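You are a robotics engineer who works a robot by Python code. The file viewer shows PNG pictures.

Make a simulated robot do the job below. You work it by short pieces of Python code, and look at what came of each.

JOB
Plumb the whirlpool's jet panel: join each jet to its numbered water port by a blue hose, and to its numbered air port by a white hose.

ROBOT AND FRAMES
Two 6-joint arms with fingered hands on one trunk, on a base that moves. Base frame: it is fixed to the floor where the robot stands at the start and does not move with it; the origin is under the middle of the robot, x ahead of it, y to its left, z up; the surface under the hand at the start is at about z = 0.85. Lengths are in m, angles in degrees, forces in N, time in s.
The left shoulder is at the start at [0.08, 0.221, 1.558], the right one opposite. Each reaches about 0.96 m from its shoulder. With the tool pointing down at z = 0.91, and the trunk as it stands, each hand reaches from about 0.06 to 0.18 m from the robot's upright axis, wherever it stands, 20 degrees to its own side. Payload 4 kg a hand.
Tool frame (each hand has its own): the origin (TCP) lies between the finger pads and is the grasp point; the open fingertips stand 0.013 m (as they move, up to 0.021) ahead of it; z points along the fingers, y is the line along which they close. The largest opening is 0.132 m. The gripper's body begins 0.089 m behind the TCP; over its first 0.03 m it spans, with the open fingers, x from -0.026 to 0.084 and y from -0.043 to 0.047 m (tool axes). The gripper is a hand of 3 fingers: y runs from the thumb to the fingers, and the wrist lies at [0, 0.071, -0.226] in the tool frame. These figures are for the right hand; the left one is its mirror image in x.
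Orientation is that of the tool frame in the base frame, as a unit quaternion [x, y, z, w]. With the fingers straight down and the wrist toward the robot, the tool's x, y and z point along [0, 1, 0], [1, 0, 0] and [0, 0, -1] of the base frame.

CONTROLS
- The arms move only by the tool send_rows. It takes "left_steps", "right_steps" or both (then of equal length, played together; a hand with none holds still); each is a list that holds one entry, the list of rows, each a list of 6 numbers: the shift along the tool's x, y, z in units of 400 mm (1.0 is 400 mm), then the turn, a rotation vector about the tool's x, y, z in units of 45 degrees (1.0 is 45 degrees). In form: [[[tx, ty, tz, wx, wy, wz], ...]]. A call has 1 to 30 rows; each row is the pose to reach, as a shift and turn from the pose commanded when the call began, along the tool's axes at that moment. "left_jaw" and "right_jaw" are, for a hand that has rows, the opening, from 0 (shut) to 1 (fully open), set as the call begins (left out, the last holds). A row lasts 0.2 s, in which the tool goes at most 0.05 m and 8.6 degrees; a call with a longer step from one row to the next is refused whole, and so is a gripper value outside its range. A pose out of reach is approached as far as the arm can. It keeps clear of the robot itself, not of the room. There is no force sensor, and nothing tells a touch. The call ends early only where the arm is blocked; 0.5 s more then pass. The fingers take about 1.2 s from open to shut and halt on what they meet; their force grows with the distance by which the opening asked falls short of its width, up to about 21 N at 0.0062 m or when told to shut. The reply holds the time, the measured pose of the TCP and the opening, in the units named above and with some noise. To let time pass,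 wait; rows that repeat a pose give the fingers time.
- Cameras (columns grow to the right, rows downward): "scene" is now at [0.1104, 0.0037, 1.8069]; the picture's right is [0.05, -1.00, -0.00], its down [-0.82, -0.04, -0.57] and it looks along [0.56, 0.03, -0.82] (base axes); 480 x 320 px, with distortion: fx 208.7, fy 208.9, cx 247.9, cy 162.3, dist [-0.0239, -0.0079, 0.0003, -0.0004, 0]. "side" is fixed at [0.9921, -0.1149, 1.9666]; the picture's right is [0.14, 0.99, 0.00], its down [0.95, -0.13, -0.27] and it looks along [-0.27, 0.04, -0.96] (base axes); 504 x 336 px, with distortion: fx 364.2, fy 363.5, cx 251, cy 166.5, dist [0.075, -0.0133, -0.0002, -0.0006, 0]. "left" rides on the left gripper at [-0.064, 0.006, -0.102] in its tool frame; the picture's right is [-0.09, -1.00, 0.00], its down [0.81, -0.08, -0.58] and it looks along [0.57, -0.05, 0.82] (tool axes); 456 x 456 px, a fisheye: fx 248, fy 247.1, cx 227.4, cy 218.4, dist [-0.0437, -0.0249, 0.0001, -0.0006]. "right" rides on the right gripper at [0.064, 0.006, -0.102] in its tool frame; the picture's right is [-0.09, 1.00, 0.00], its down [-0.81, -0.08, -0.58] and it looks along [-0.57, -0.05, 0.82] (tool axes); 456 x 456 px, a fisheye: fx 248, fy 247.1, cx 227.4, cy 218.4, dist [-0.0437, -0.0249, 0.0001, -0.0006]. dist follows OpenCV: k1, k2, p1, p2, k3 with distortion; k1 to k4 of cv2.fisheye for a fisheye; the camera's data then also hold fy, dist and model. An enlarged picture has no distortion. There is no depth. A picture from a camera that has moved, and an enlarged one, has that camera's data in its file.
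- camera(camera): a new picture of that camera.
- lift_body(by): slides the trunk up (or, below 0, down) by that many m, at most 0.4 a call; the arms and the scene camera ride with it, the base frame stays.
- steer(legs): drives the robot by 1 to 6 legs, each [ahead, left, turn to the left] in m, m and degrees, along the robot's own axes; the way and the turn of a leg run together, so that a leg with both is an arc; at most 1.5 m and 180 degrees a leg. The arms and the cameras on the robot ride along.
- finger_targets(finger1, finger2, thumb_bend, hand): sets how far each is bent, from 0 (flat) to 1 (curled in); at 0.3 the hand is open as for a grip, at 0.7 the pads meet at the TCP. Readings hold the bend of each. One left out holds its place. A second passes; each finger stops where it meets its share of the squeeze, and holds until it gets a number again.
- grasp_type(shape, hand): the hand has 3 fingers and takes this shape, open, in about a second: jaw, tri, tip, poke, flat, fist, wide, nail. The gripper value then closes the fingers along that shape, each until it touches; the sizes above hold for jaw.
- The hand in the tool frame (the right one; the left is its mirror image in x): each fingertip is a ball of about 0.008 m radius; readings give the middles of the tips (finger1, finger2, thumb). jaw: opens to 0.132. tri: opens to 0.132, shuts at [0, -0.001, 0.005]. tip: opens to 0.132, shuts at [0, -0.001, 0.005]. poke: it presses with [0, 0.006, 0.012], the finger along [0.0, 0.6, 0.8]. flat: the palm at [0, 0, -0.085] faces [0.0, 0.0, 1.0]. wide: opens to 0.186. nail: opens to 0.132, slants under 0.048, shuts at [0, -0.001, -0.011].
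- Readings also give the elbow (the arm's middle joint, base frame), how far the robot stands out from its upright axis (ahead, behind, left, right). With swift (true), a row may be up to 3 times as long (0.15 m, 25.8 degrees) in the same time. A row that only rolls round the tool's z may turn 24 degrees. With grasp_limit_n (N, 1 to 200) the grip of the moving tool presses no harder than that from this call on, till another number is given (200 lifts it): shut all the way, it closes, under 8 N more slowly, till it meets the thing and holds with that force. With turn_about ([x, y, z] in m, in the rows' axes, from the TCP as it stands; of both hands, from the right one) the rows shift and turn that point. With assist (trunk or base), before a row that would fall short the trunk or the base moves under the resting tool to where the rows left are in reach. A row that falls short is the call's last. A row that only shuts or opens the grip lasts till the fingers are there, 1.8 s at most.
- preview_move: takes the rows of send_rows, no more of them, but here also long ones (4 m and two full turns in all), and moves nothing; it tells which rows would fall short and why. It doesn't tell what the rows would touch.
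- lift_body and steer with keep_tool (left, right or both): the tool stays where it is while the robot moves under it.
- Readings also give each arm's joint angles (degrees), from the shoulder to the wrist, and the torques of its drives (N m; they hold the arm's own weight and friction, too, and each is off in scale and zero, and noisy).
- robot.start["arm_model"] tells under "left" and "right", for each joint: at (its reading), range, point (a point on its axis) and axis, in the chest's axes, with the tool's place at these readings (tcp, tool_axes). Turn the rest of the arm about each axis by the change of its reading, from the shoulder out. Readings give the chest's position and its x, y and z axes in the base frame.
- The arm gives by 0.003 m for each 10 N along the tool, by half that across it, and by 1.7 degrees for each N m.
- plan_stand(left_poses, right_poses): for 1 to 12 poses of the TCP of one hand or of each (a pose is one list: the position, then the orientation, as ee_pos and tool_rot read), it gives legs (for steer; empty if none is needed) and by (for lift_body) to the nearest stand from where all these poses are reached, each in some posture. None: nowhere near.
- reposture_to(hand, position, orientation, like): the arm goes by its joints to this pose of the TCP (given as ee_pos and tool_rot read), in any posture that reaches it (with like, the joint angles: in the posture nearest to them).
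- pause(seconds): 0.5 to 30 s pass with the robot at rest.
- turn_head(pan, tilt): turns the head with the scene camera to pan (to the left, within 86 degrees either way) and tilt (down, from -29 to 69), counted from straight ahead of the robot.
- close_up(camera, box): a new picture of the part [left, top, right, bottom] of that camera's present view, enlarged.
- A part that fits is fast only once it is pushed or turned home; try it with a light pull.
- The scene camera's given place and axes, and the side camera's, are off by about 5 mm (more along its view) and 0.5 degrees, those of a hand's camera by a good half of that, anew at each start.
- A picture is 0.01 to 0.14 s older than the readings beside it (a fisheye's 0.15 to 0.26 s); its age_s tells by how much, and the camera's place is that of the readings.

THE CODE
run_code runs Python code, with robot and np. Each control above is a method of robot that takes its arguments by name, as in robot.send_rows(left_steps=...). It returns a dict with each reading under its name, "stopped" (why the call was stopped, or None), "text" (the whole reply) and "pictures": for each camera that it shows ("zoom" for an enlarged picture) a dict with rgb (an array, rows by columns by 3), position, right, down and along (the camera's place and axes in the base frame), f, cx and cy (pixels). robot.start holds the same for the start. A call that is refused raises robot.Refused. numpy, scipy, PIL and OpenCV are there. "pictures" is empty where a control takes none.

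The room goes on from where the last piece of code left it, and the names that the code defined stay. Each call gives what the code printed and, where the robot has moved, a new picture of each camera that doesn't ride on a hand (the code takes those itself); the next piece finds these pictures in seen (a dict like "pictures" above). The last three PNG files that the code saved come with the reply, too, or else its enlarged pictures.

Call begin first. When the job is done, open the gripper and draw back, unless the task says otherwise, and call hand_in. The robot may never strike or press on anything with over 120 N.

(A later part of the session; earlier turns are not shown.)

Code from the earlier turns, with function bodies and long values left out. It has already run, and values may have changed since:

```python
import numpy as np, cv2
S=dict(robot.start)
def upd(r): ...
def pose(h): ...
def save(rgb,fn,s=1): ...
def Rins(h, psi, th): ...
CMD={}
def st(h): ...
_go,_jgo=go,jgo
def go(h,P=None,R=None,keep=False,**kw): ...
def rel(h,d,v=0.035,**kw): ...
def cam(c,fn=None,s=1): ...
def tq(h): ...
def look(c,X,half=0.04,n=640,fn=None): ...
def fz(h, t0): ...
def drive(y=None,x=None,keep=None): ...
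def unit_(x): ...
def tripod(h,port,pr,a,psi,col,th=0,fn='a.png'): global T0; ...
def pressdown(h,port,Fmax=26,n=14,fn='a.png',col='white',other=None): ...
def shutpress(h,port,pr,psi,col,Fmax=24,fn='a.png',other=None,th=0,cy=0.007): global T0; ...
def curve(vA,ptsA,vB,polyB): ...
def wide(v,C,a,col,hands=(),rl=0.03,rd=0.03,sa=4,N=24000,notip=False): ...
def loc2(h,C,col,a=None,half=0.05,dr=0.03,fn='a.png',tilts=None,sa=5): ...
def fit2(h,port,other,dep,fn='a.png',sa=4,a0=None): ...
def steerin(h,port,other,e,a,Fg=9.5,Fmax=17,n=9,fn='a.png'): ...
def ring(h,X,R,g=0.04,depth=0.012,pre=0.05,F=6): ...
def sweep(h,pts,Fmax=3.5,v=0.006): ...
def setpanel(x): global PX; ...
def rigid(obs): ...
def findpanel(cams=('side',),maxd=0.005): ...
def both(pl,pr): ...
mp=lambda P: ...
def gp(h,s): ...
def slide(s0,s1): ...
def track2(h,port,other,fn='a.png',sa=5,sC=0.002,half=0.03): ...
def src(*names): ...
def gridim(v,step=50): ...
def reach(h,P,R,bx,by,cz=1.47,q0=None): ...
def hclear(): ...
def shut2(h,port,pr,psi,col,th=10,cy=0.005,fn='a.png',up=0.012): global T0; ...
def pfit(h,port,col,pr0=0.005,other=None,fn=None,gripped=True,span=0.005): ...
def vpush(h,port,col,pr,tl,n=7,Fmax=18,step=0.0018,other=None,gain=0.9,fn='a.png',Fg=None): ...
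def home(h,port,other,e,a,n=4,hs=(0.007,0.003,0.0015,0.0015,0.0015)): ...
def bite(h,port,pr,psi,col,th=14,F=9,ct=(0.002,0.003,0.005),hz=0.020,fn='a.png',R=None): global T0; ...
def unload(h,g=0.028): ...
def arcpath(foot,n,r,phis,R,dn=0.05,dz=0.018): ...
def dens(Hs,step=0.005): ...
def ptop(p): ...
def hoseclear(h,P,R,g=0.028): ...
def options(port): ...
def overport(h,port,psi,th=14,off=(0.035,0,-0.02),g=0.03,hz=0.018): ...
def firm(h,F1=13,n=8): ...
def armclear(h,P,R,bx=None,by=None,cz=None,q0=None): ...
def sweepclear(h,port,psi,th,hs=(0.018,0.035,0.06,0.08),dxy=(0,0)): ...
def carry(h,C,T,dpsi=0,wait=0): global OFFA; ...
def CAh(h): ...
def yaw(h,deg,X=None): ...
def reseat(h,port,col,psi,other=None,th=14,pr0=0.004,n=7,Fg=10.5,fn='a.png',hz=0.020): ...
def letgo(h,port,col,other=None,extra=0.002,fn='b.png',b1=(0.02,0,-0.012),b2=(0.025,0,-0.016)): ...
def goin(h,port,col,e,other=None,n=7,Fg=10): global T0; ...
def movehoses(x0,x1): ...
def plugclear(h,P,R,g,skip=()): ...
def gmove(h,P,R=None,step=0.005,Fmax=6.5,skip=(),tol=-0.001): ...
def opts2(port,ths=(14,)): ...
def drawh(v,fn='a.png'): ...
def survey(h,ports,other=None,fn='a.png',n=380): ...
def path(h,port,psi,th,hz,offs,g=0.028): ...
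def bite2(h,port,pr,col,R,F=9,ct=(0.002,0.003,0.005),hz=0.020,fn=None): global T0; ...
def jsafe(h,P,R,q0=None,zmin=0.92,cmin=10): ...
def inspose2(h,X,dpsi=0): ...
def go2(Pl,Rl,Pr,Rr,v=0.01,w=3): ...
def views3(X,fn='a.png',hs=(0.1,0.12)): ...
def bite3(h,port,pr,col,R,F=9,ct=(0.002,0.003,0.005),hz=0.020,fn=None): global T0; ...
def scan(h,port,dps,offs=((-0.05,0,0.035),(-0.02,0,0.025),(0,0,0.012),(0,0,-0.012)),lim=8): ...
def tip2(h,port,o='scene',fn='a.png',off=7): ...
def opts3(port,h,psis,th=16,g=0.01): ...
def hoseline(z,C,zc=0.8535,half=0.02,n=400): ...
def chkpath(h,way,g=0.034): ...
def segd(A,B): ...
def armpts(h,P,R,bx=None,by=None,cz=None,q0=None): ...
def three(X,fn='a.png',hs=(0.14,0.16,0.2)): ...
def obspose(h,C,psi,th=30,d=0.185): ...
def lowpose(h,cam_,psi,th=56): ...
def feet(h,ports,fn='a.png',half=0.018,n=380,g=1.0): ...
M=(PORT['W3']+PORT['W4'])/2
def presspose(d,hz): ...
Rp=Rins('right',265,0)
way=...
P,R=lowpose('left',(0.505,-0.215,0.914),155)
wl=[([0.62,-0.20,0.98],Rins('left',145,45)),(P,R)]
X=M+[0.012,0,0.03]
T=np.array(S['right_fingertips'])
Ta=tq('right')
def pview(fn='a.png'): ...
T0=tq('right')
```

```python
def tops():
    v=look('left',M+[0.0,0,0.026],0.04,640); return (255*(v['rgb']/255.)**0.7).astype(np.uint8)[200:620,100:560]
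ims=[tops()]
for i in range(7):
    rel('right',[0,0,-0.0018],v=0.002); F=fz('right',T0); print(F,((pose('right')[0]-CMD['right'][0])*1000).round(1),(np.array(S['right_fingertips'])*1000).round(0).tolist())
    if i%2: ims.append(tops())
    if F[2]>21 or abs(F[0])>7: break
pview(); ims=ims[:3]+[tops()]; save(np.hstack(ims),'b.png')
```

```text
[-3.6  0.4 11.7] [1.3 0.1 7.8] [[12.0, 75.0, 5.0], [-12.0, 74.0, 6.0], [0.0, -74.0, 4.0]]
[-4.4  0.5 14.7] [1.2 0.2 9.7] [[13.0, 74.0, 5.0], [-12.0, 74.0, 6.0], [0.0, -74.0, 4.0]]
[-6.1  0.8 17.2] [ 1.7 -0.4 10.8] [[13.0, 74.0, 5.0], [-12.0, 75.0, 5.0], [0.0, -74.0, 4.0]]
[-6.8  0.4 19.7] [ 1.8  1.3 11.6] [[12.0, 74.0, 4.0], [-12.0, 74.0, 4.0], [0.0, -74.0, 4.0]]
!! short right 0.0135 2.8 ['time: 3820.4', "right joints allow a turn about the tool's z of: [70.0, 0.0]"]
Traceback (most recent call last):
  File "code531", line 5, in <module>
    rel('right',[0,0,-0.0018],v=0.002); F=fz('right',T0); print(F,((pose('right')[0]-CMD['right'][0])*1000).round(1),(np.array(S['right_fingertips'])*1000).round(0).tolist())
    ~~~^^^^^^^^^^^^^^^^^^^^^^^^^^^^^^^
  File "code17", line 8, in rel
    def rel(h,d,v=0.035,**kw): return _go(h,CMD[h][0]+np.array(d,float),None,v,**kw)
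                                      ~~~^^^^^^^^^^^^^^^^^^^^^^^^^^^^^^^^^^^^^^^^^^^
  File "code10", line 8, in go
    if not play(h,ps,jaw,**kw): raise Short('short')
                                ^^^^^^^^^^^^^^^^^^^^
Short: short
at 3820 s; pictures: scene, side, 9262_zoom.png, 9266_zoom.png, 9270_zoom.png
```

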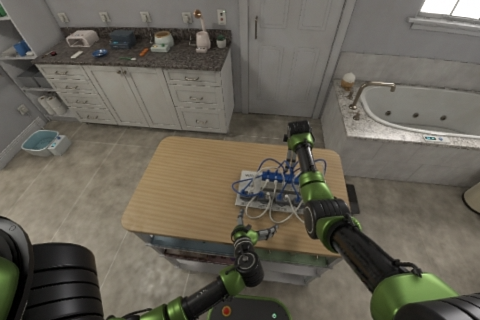

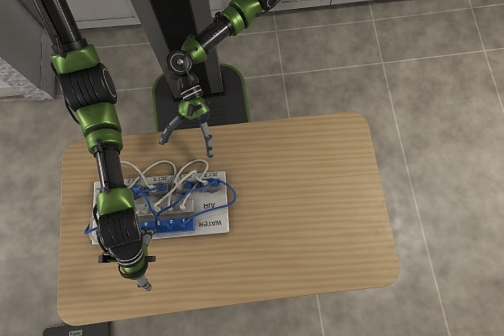

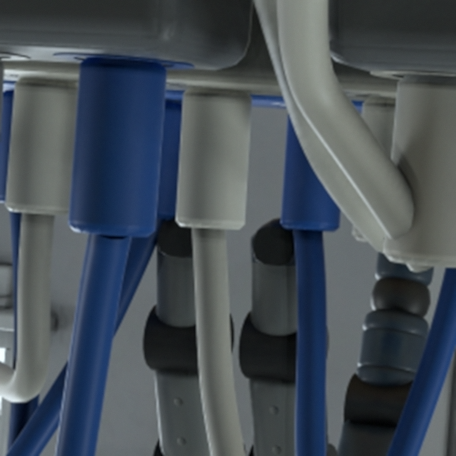

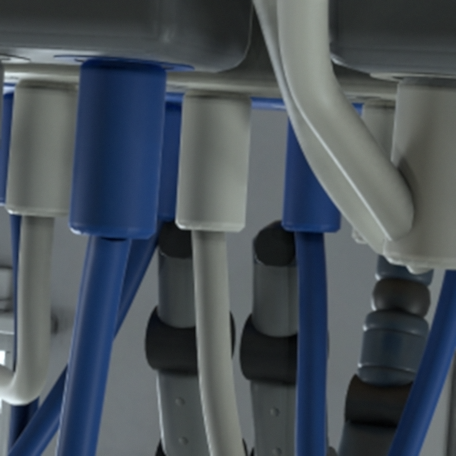

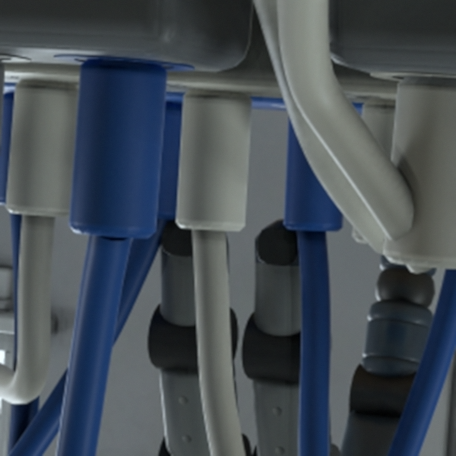

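```python
print(fz('right',T0),CMD['right'][0]-pose('right')[0]); i1=tops()
Pp,_=presspose(0.007,0.016)
_go('right',pose('right')[0]+[0,0,0.001],Rp,v=0.003) if np.linalg.norm(CMD['right'][0]-pose('right')[0])<0.002 else _go('right',CMD['right'][0]+[0,0,0.012],Rp,v=0.003)
print(fz('right',T0)); _go('right',Pp,Rp,v=0.003); upd(robot.pause(seconds=0.6)); print(fz('right',T0))
save(np.hstack([ims[0],i1,tops()]),'b.png')
gmove('right',*presspose(0.04,0.02),step=0.008,skip=('W3','W4'))
feet('left',['W2','W3','W4','A3','A4'],'a.png',g=0.7)
```

```text
[-7.6 -0.6 22.8] [0. 0. 0.]
[-10.9  -0.6  27.4]
[-3.4  1.2  8.8]
!! short right 0.0125 2.7 ['time: 3825.2', "right joints allow a turn about the tool's z of: [70.0, 0.0]"]
Traceback (most recent call last):
  File "code532", line 6, in <module>
    gmove('right',*presspose(0.04,0.02),step=0.008,skip=('W3','W4'))
    ~~~~~^^^^^^^^^^^^^^^^^^^^^^^^^^^^^^^^^^^^^^^^^^^^^^^^^^^^^^^^^^^
  File "code339", line 19, in gmove
    _go(h,p,r,v=0.02,w=5); Ts.append(tq(h)); F=fz(h,Ts[max(1 if i>0 else 0,len(Ts)-5)]) if i>0 else fz(h,Ts[0])
    ~~~^^^^^^^^^^^^^^^^^^
  File "code10", line 8, in go
    if not play(h,ps,jaw,**kw): raise Short('short')
                                ^^^^^^^^^^^^^^^^^^^^
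Short: short
at 3825 s; pictures: scene, side, b.png
```

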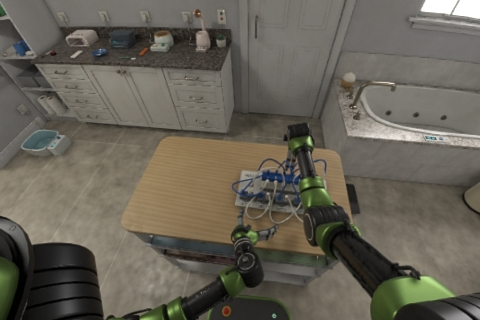

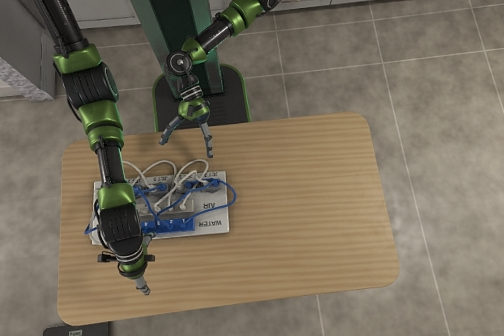

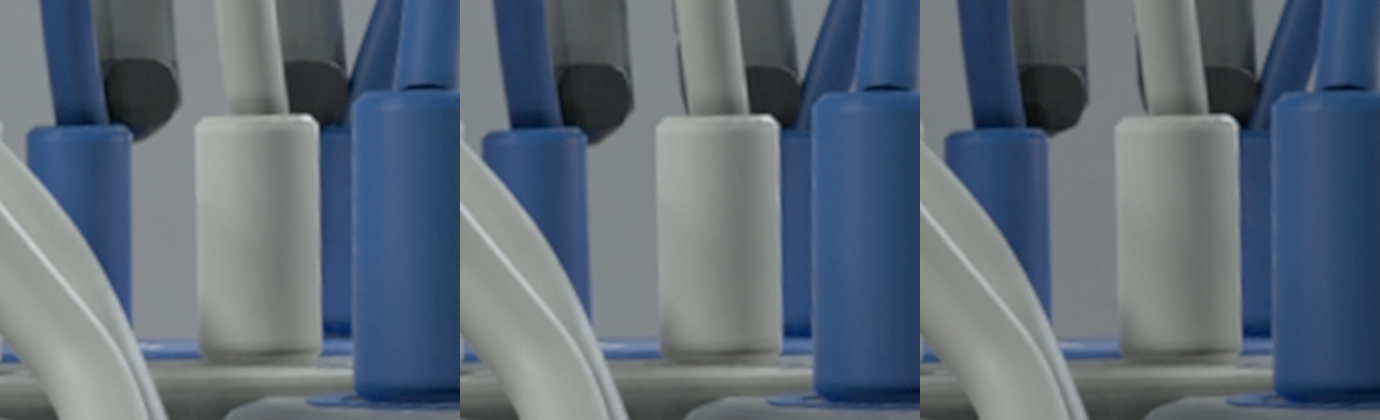

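```python
st('right'); print(fz('right',T0)); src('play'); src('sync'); pview()
```

```text
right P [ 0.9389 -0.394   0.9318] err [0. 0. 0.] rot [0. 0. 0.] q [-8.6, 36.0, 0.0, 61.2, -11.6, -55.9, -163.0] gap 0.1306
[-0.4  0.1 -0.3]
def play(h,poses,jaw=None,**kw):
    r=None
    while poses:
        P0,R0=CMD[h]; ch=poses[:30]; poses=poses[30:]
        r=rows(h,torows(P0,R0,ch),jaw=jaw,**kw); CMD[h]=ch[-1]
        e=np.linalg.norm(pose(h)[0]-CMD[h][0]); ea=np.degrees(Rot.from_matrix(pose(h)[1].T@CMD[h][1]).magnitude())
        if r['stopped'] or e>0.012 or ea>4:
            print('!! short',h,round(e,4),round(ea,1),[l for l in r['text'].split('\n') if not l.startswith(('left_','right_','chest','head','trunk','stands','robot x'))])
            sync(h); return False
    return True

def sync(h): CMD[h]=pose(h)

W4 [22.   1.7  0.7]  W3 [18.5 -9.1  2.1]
at 3825 s; pictures: a.png
```

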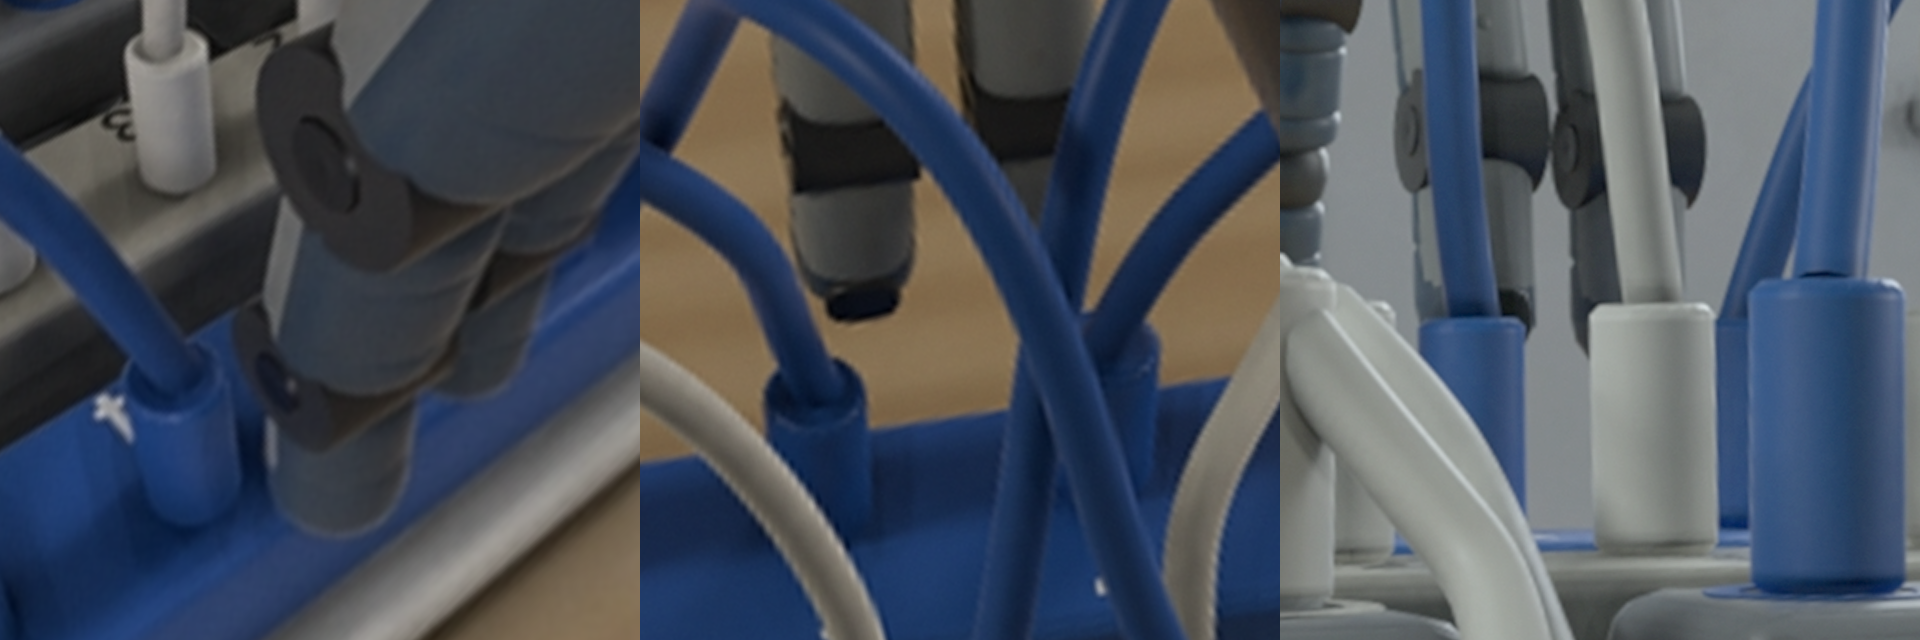

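```python
way=[presspose(0.04,0.02),([0.957,-0.39,1.12],Rins('right',262,0)),([0.80,-0.44,1.14],Rins('right',250,5)),([0.66,-0.58,1.14],Rins('right',228,14))]
chkpath('right',way,0.13)
go('right',*way[0],v=0.008)
for p_,r_ in way[1:]: go('right',p_,r_,v=0.02)
upd(robot.pause(seconds=1))
feet('left',['W1','W2','W3','W4','W5','A1','A2','A3','A4','A5'],'a.png',g=0.7)
P,R=lowpose('left',(0.495,-0.275,0.914),163); chkpath('left',[(P,R)],0.13); go('left',P,R,v=0.012); upd(robot.pause(seconds=0.8))
feet('left',['W1','W2','W3','W4','W5','A1','A2','A3','A4','A5'],'b.png',g=0.7)
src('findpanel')
```

```text
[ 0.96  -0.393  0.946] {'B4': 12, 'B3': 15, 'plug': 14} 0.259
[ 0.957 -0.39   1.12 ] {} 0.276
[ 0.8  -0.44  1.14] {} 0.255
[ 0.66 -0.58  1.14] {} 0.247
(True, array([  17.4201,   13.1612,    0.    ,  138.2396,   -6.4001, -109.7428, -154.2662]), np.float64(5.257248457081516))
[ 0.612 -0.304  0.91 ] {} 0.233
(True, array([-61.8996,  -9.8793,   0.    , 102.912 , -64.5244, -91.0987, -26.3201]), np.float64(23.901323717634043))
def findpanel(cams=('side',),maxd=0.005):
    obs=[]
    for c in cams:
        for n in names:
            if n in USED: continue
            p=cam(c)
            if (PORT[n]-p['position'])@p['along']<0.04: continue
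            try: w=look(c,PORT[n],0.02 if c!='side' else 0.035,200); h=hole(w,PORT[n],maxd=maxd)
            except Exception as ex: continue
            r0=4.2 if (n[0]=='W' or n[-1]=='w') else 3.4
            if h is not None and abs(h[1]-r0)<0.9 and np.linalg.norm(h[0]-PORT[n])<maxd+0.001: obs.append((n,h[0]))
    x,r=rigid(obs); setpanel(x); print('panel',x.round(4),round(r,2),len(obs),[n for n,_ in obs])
at 3837 s; pictures: scene, side, a.png, b.png
```

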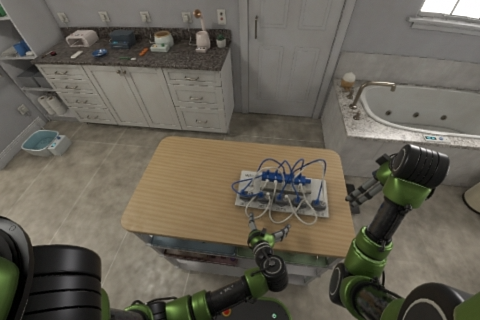

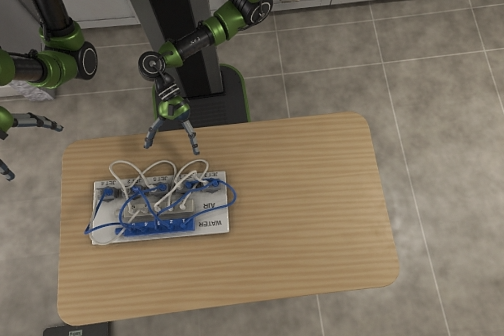

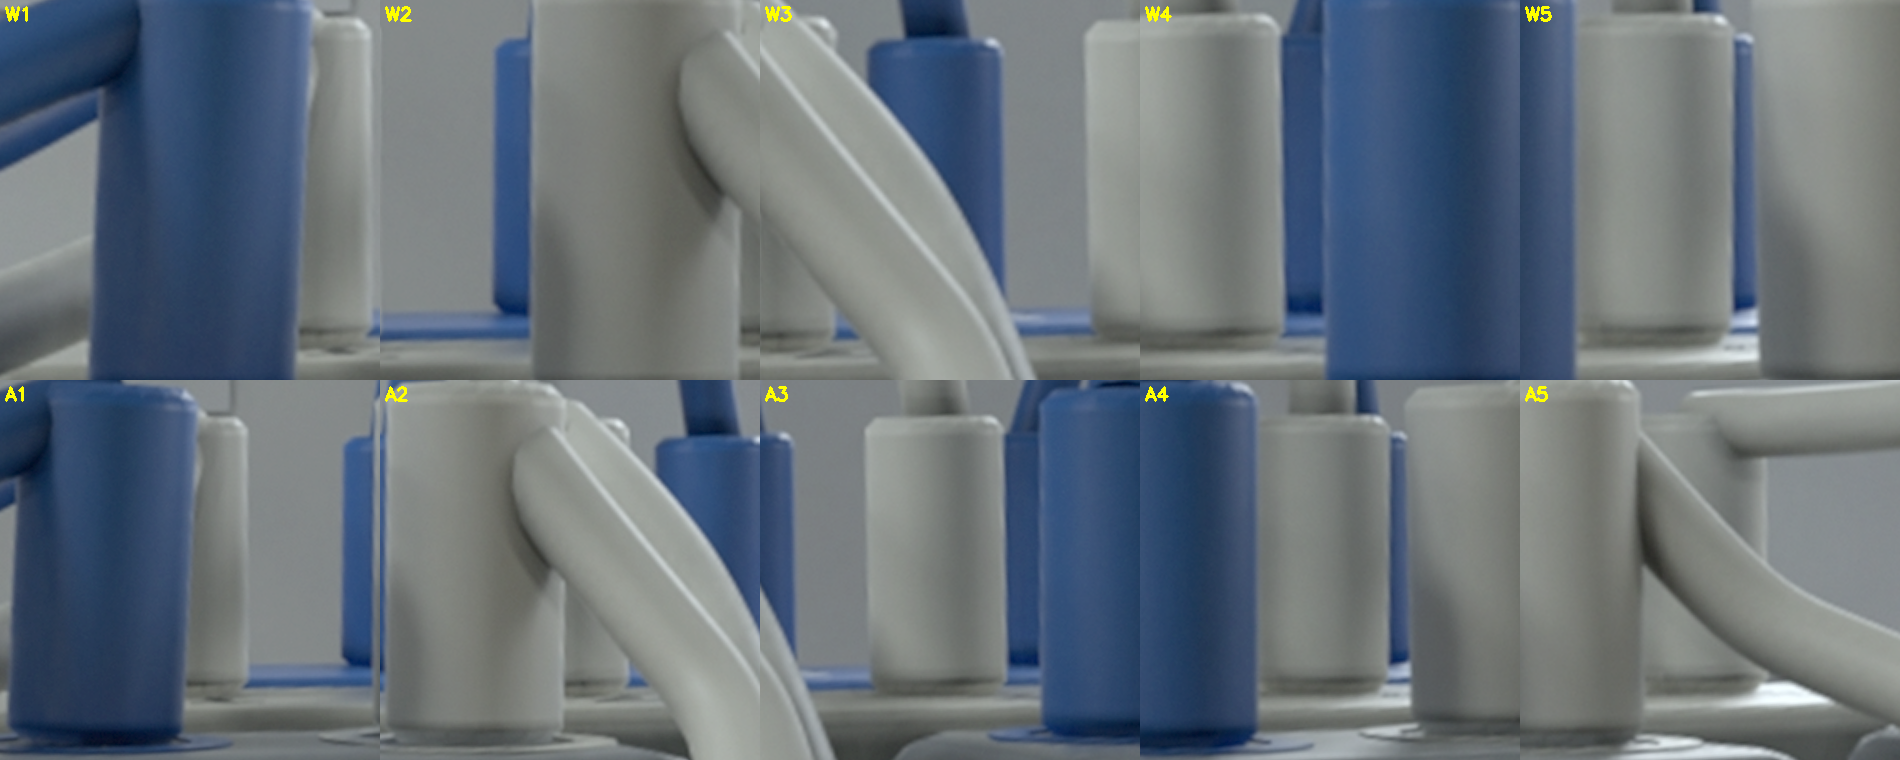

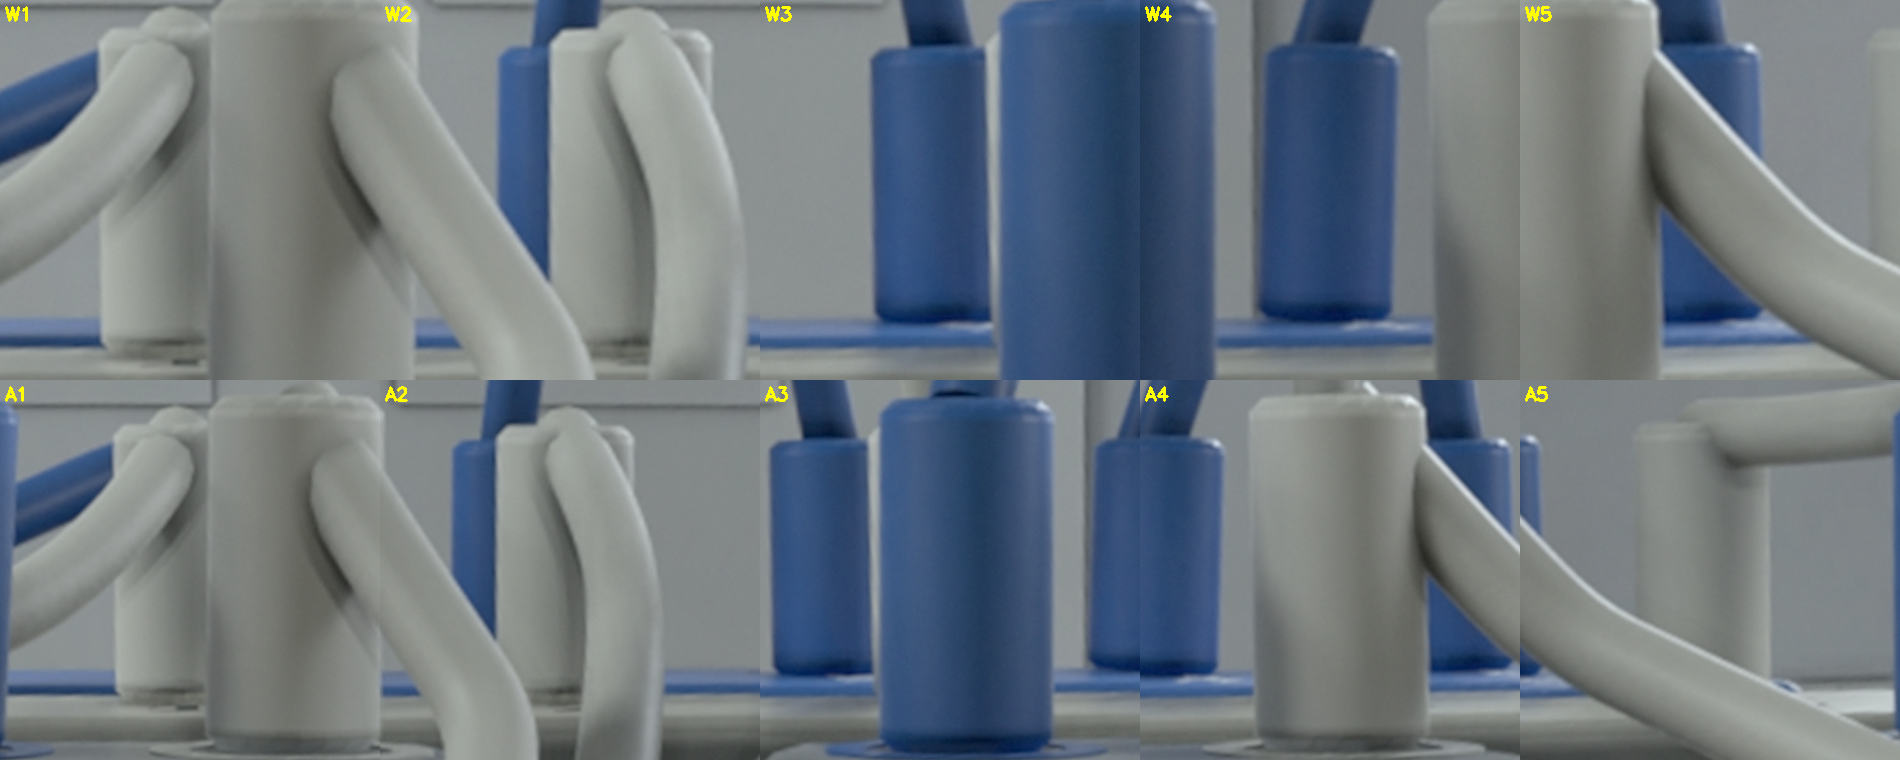

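```python
way=[([0.60,-0.24,0.98],Rins('left',150,45)),([0.62,-0.05,1.08],Rins('left',125,25))]; chkpath('left',way,0.13)
for p_,r_ in way: go('left',p_,r_,v=0.02)
feet('left',['W1','J3w','J3a','J1w','J1a'],'c.png',g=0.7)
drive(x=0.05); upd(robot.pause(seconds=10)); st('left'); st('right')
p0=robot.start['pictures']['side']['rgb']; p1=cam('side')['rgb']
save(cv2.resize(np.hstack([p0,p1]),None,fx=2,fy=2,interpolation=cv2.INTER_CUBIC),'a.png')
X=np.array([0.785,-0.35,0.93])
save(np.hstack([look('side',X,0.235,1000)['rgb'],look('scene',X,0.235,1000)['rgb']]),'b.png')
```

```text
[ 0.6  -0.24  0.98] {} 0.232
[ 0.62 -0.05  1.08] {} 0.248
(True, array([   5.8119,   -7.039 ,    0.    ,  145.0897,   -1.4056,  -92.1669, -142.7218]), np.float64(1.6977526983066298))
drive None [0.0471, -0.2636, 0.4]
left P [ 0.4848 -0.0506  1.0749] err [-1.3  0.3  0.2] rot [0. 0. 0.] q [6.2, -8.1, 0.0, 145.5, -1.1, -91.2, -142.8] gap 0.1312
right P [ 0.5198 -0.5829  1.1407] err [-3.2  0.3 -0.2] rot [-0.1 -0.2  0.1] q [17.9, 13.0, 0.0, 139.4, -6.2, -110.7, -154.4] gap 0.1306
at 3854 s; pictures: scene, side, c.png, b.png
```

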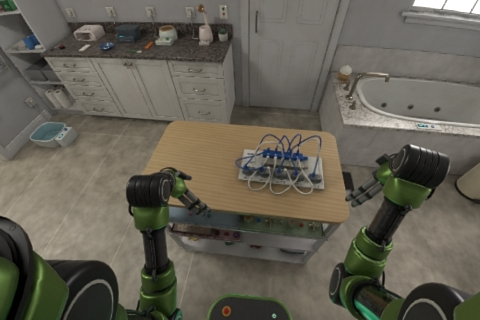

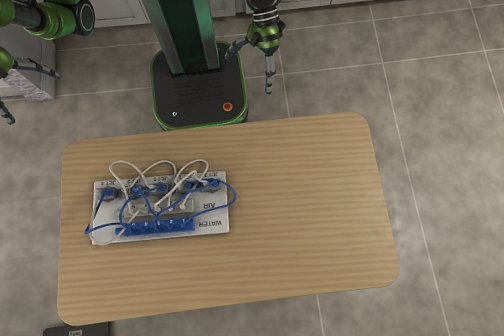

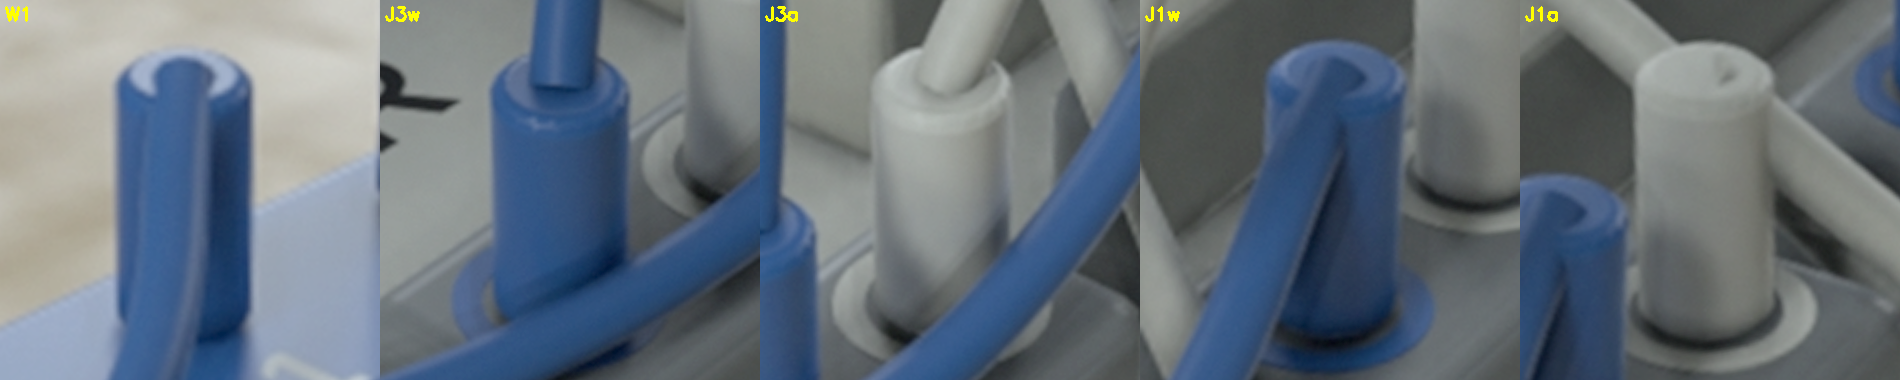

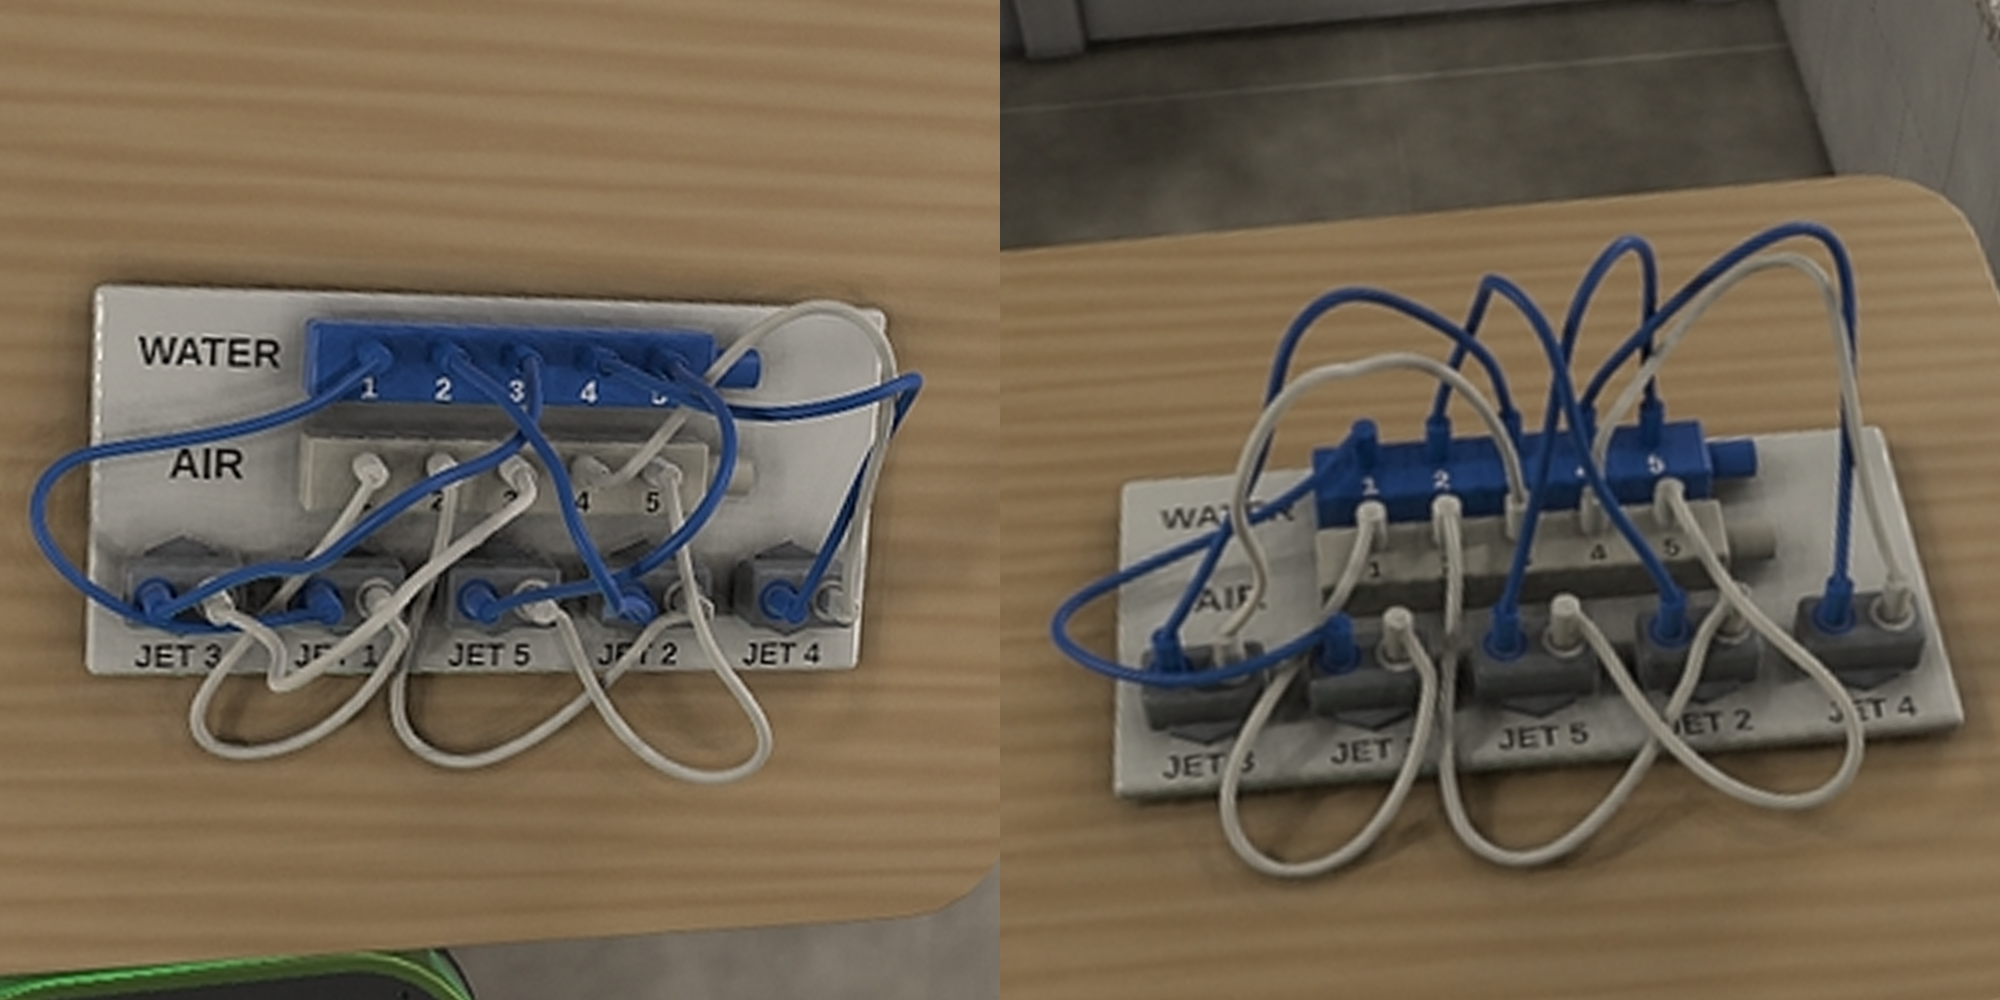

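```python
p0=robot.start['pictures']['side']['rgb']; p1=cam('side')['rgb']
save(cv2.resize(np.hstack([p0,p1]),None,fx=2,fy=2,interpolation=cv2.INTER_CUBIC),'final_compare.png')
```

```text
at 3854 s; pictures: none, as the robot has not moved
```

```python
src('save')
im=cv2.resize(np.hstack([p0,p1]),None,fx=1.9,fy=1.9,interpolation=cv2.INTER_CUBIC); print(im.shape,im.dtype)
save(im,'a.png')
```

```text
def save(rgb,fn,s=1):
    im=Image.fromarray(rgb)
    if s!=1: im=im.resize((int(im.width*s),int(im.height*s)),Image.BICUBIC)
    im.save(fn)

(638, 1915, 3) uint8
at 3854 s; pictures: a.png
```

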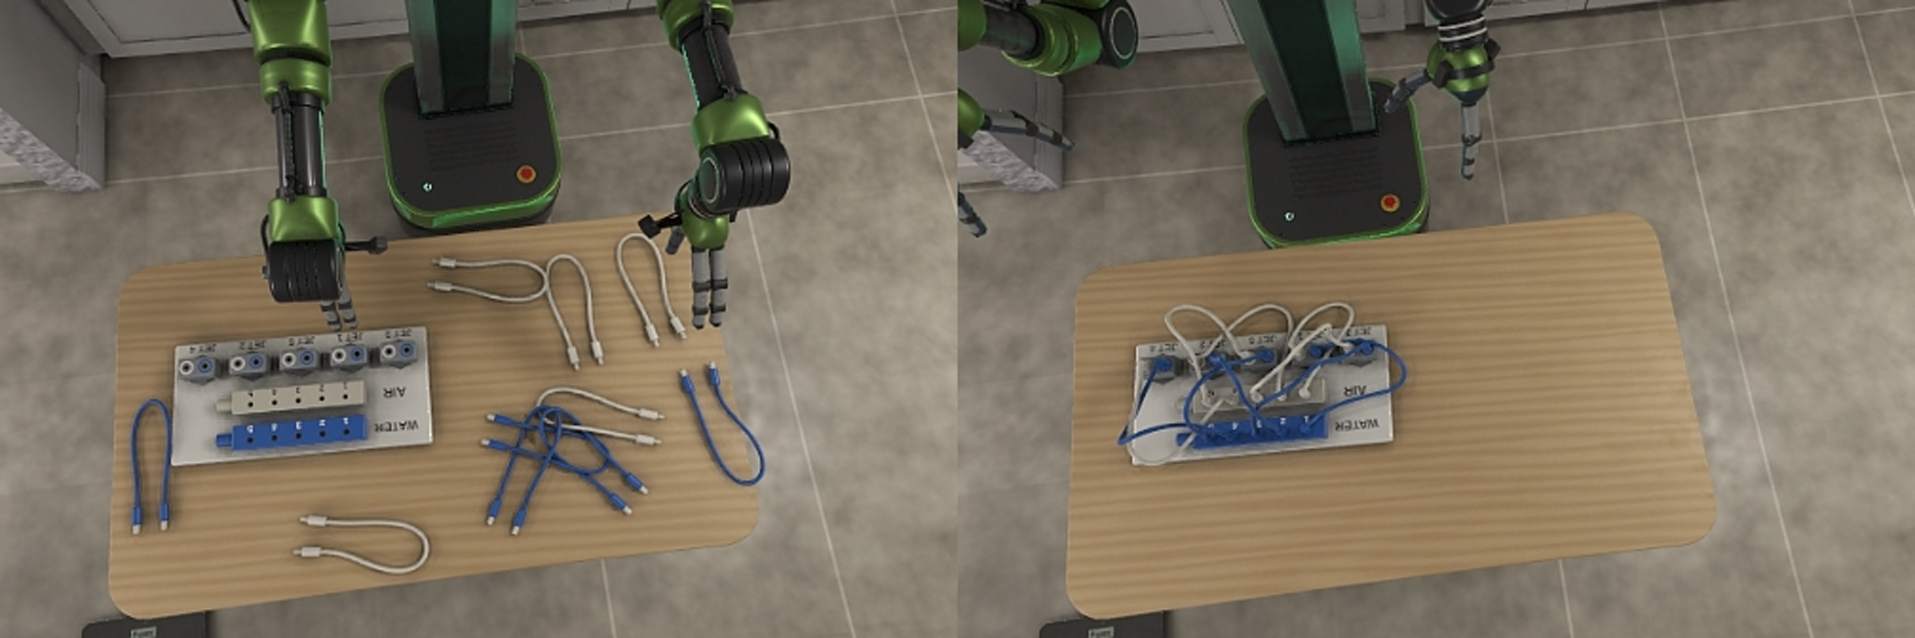

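Request:
hand_in()

```text
Handed in.
```

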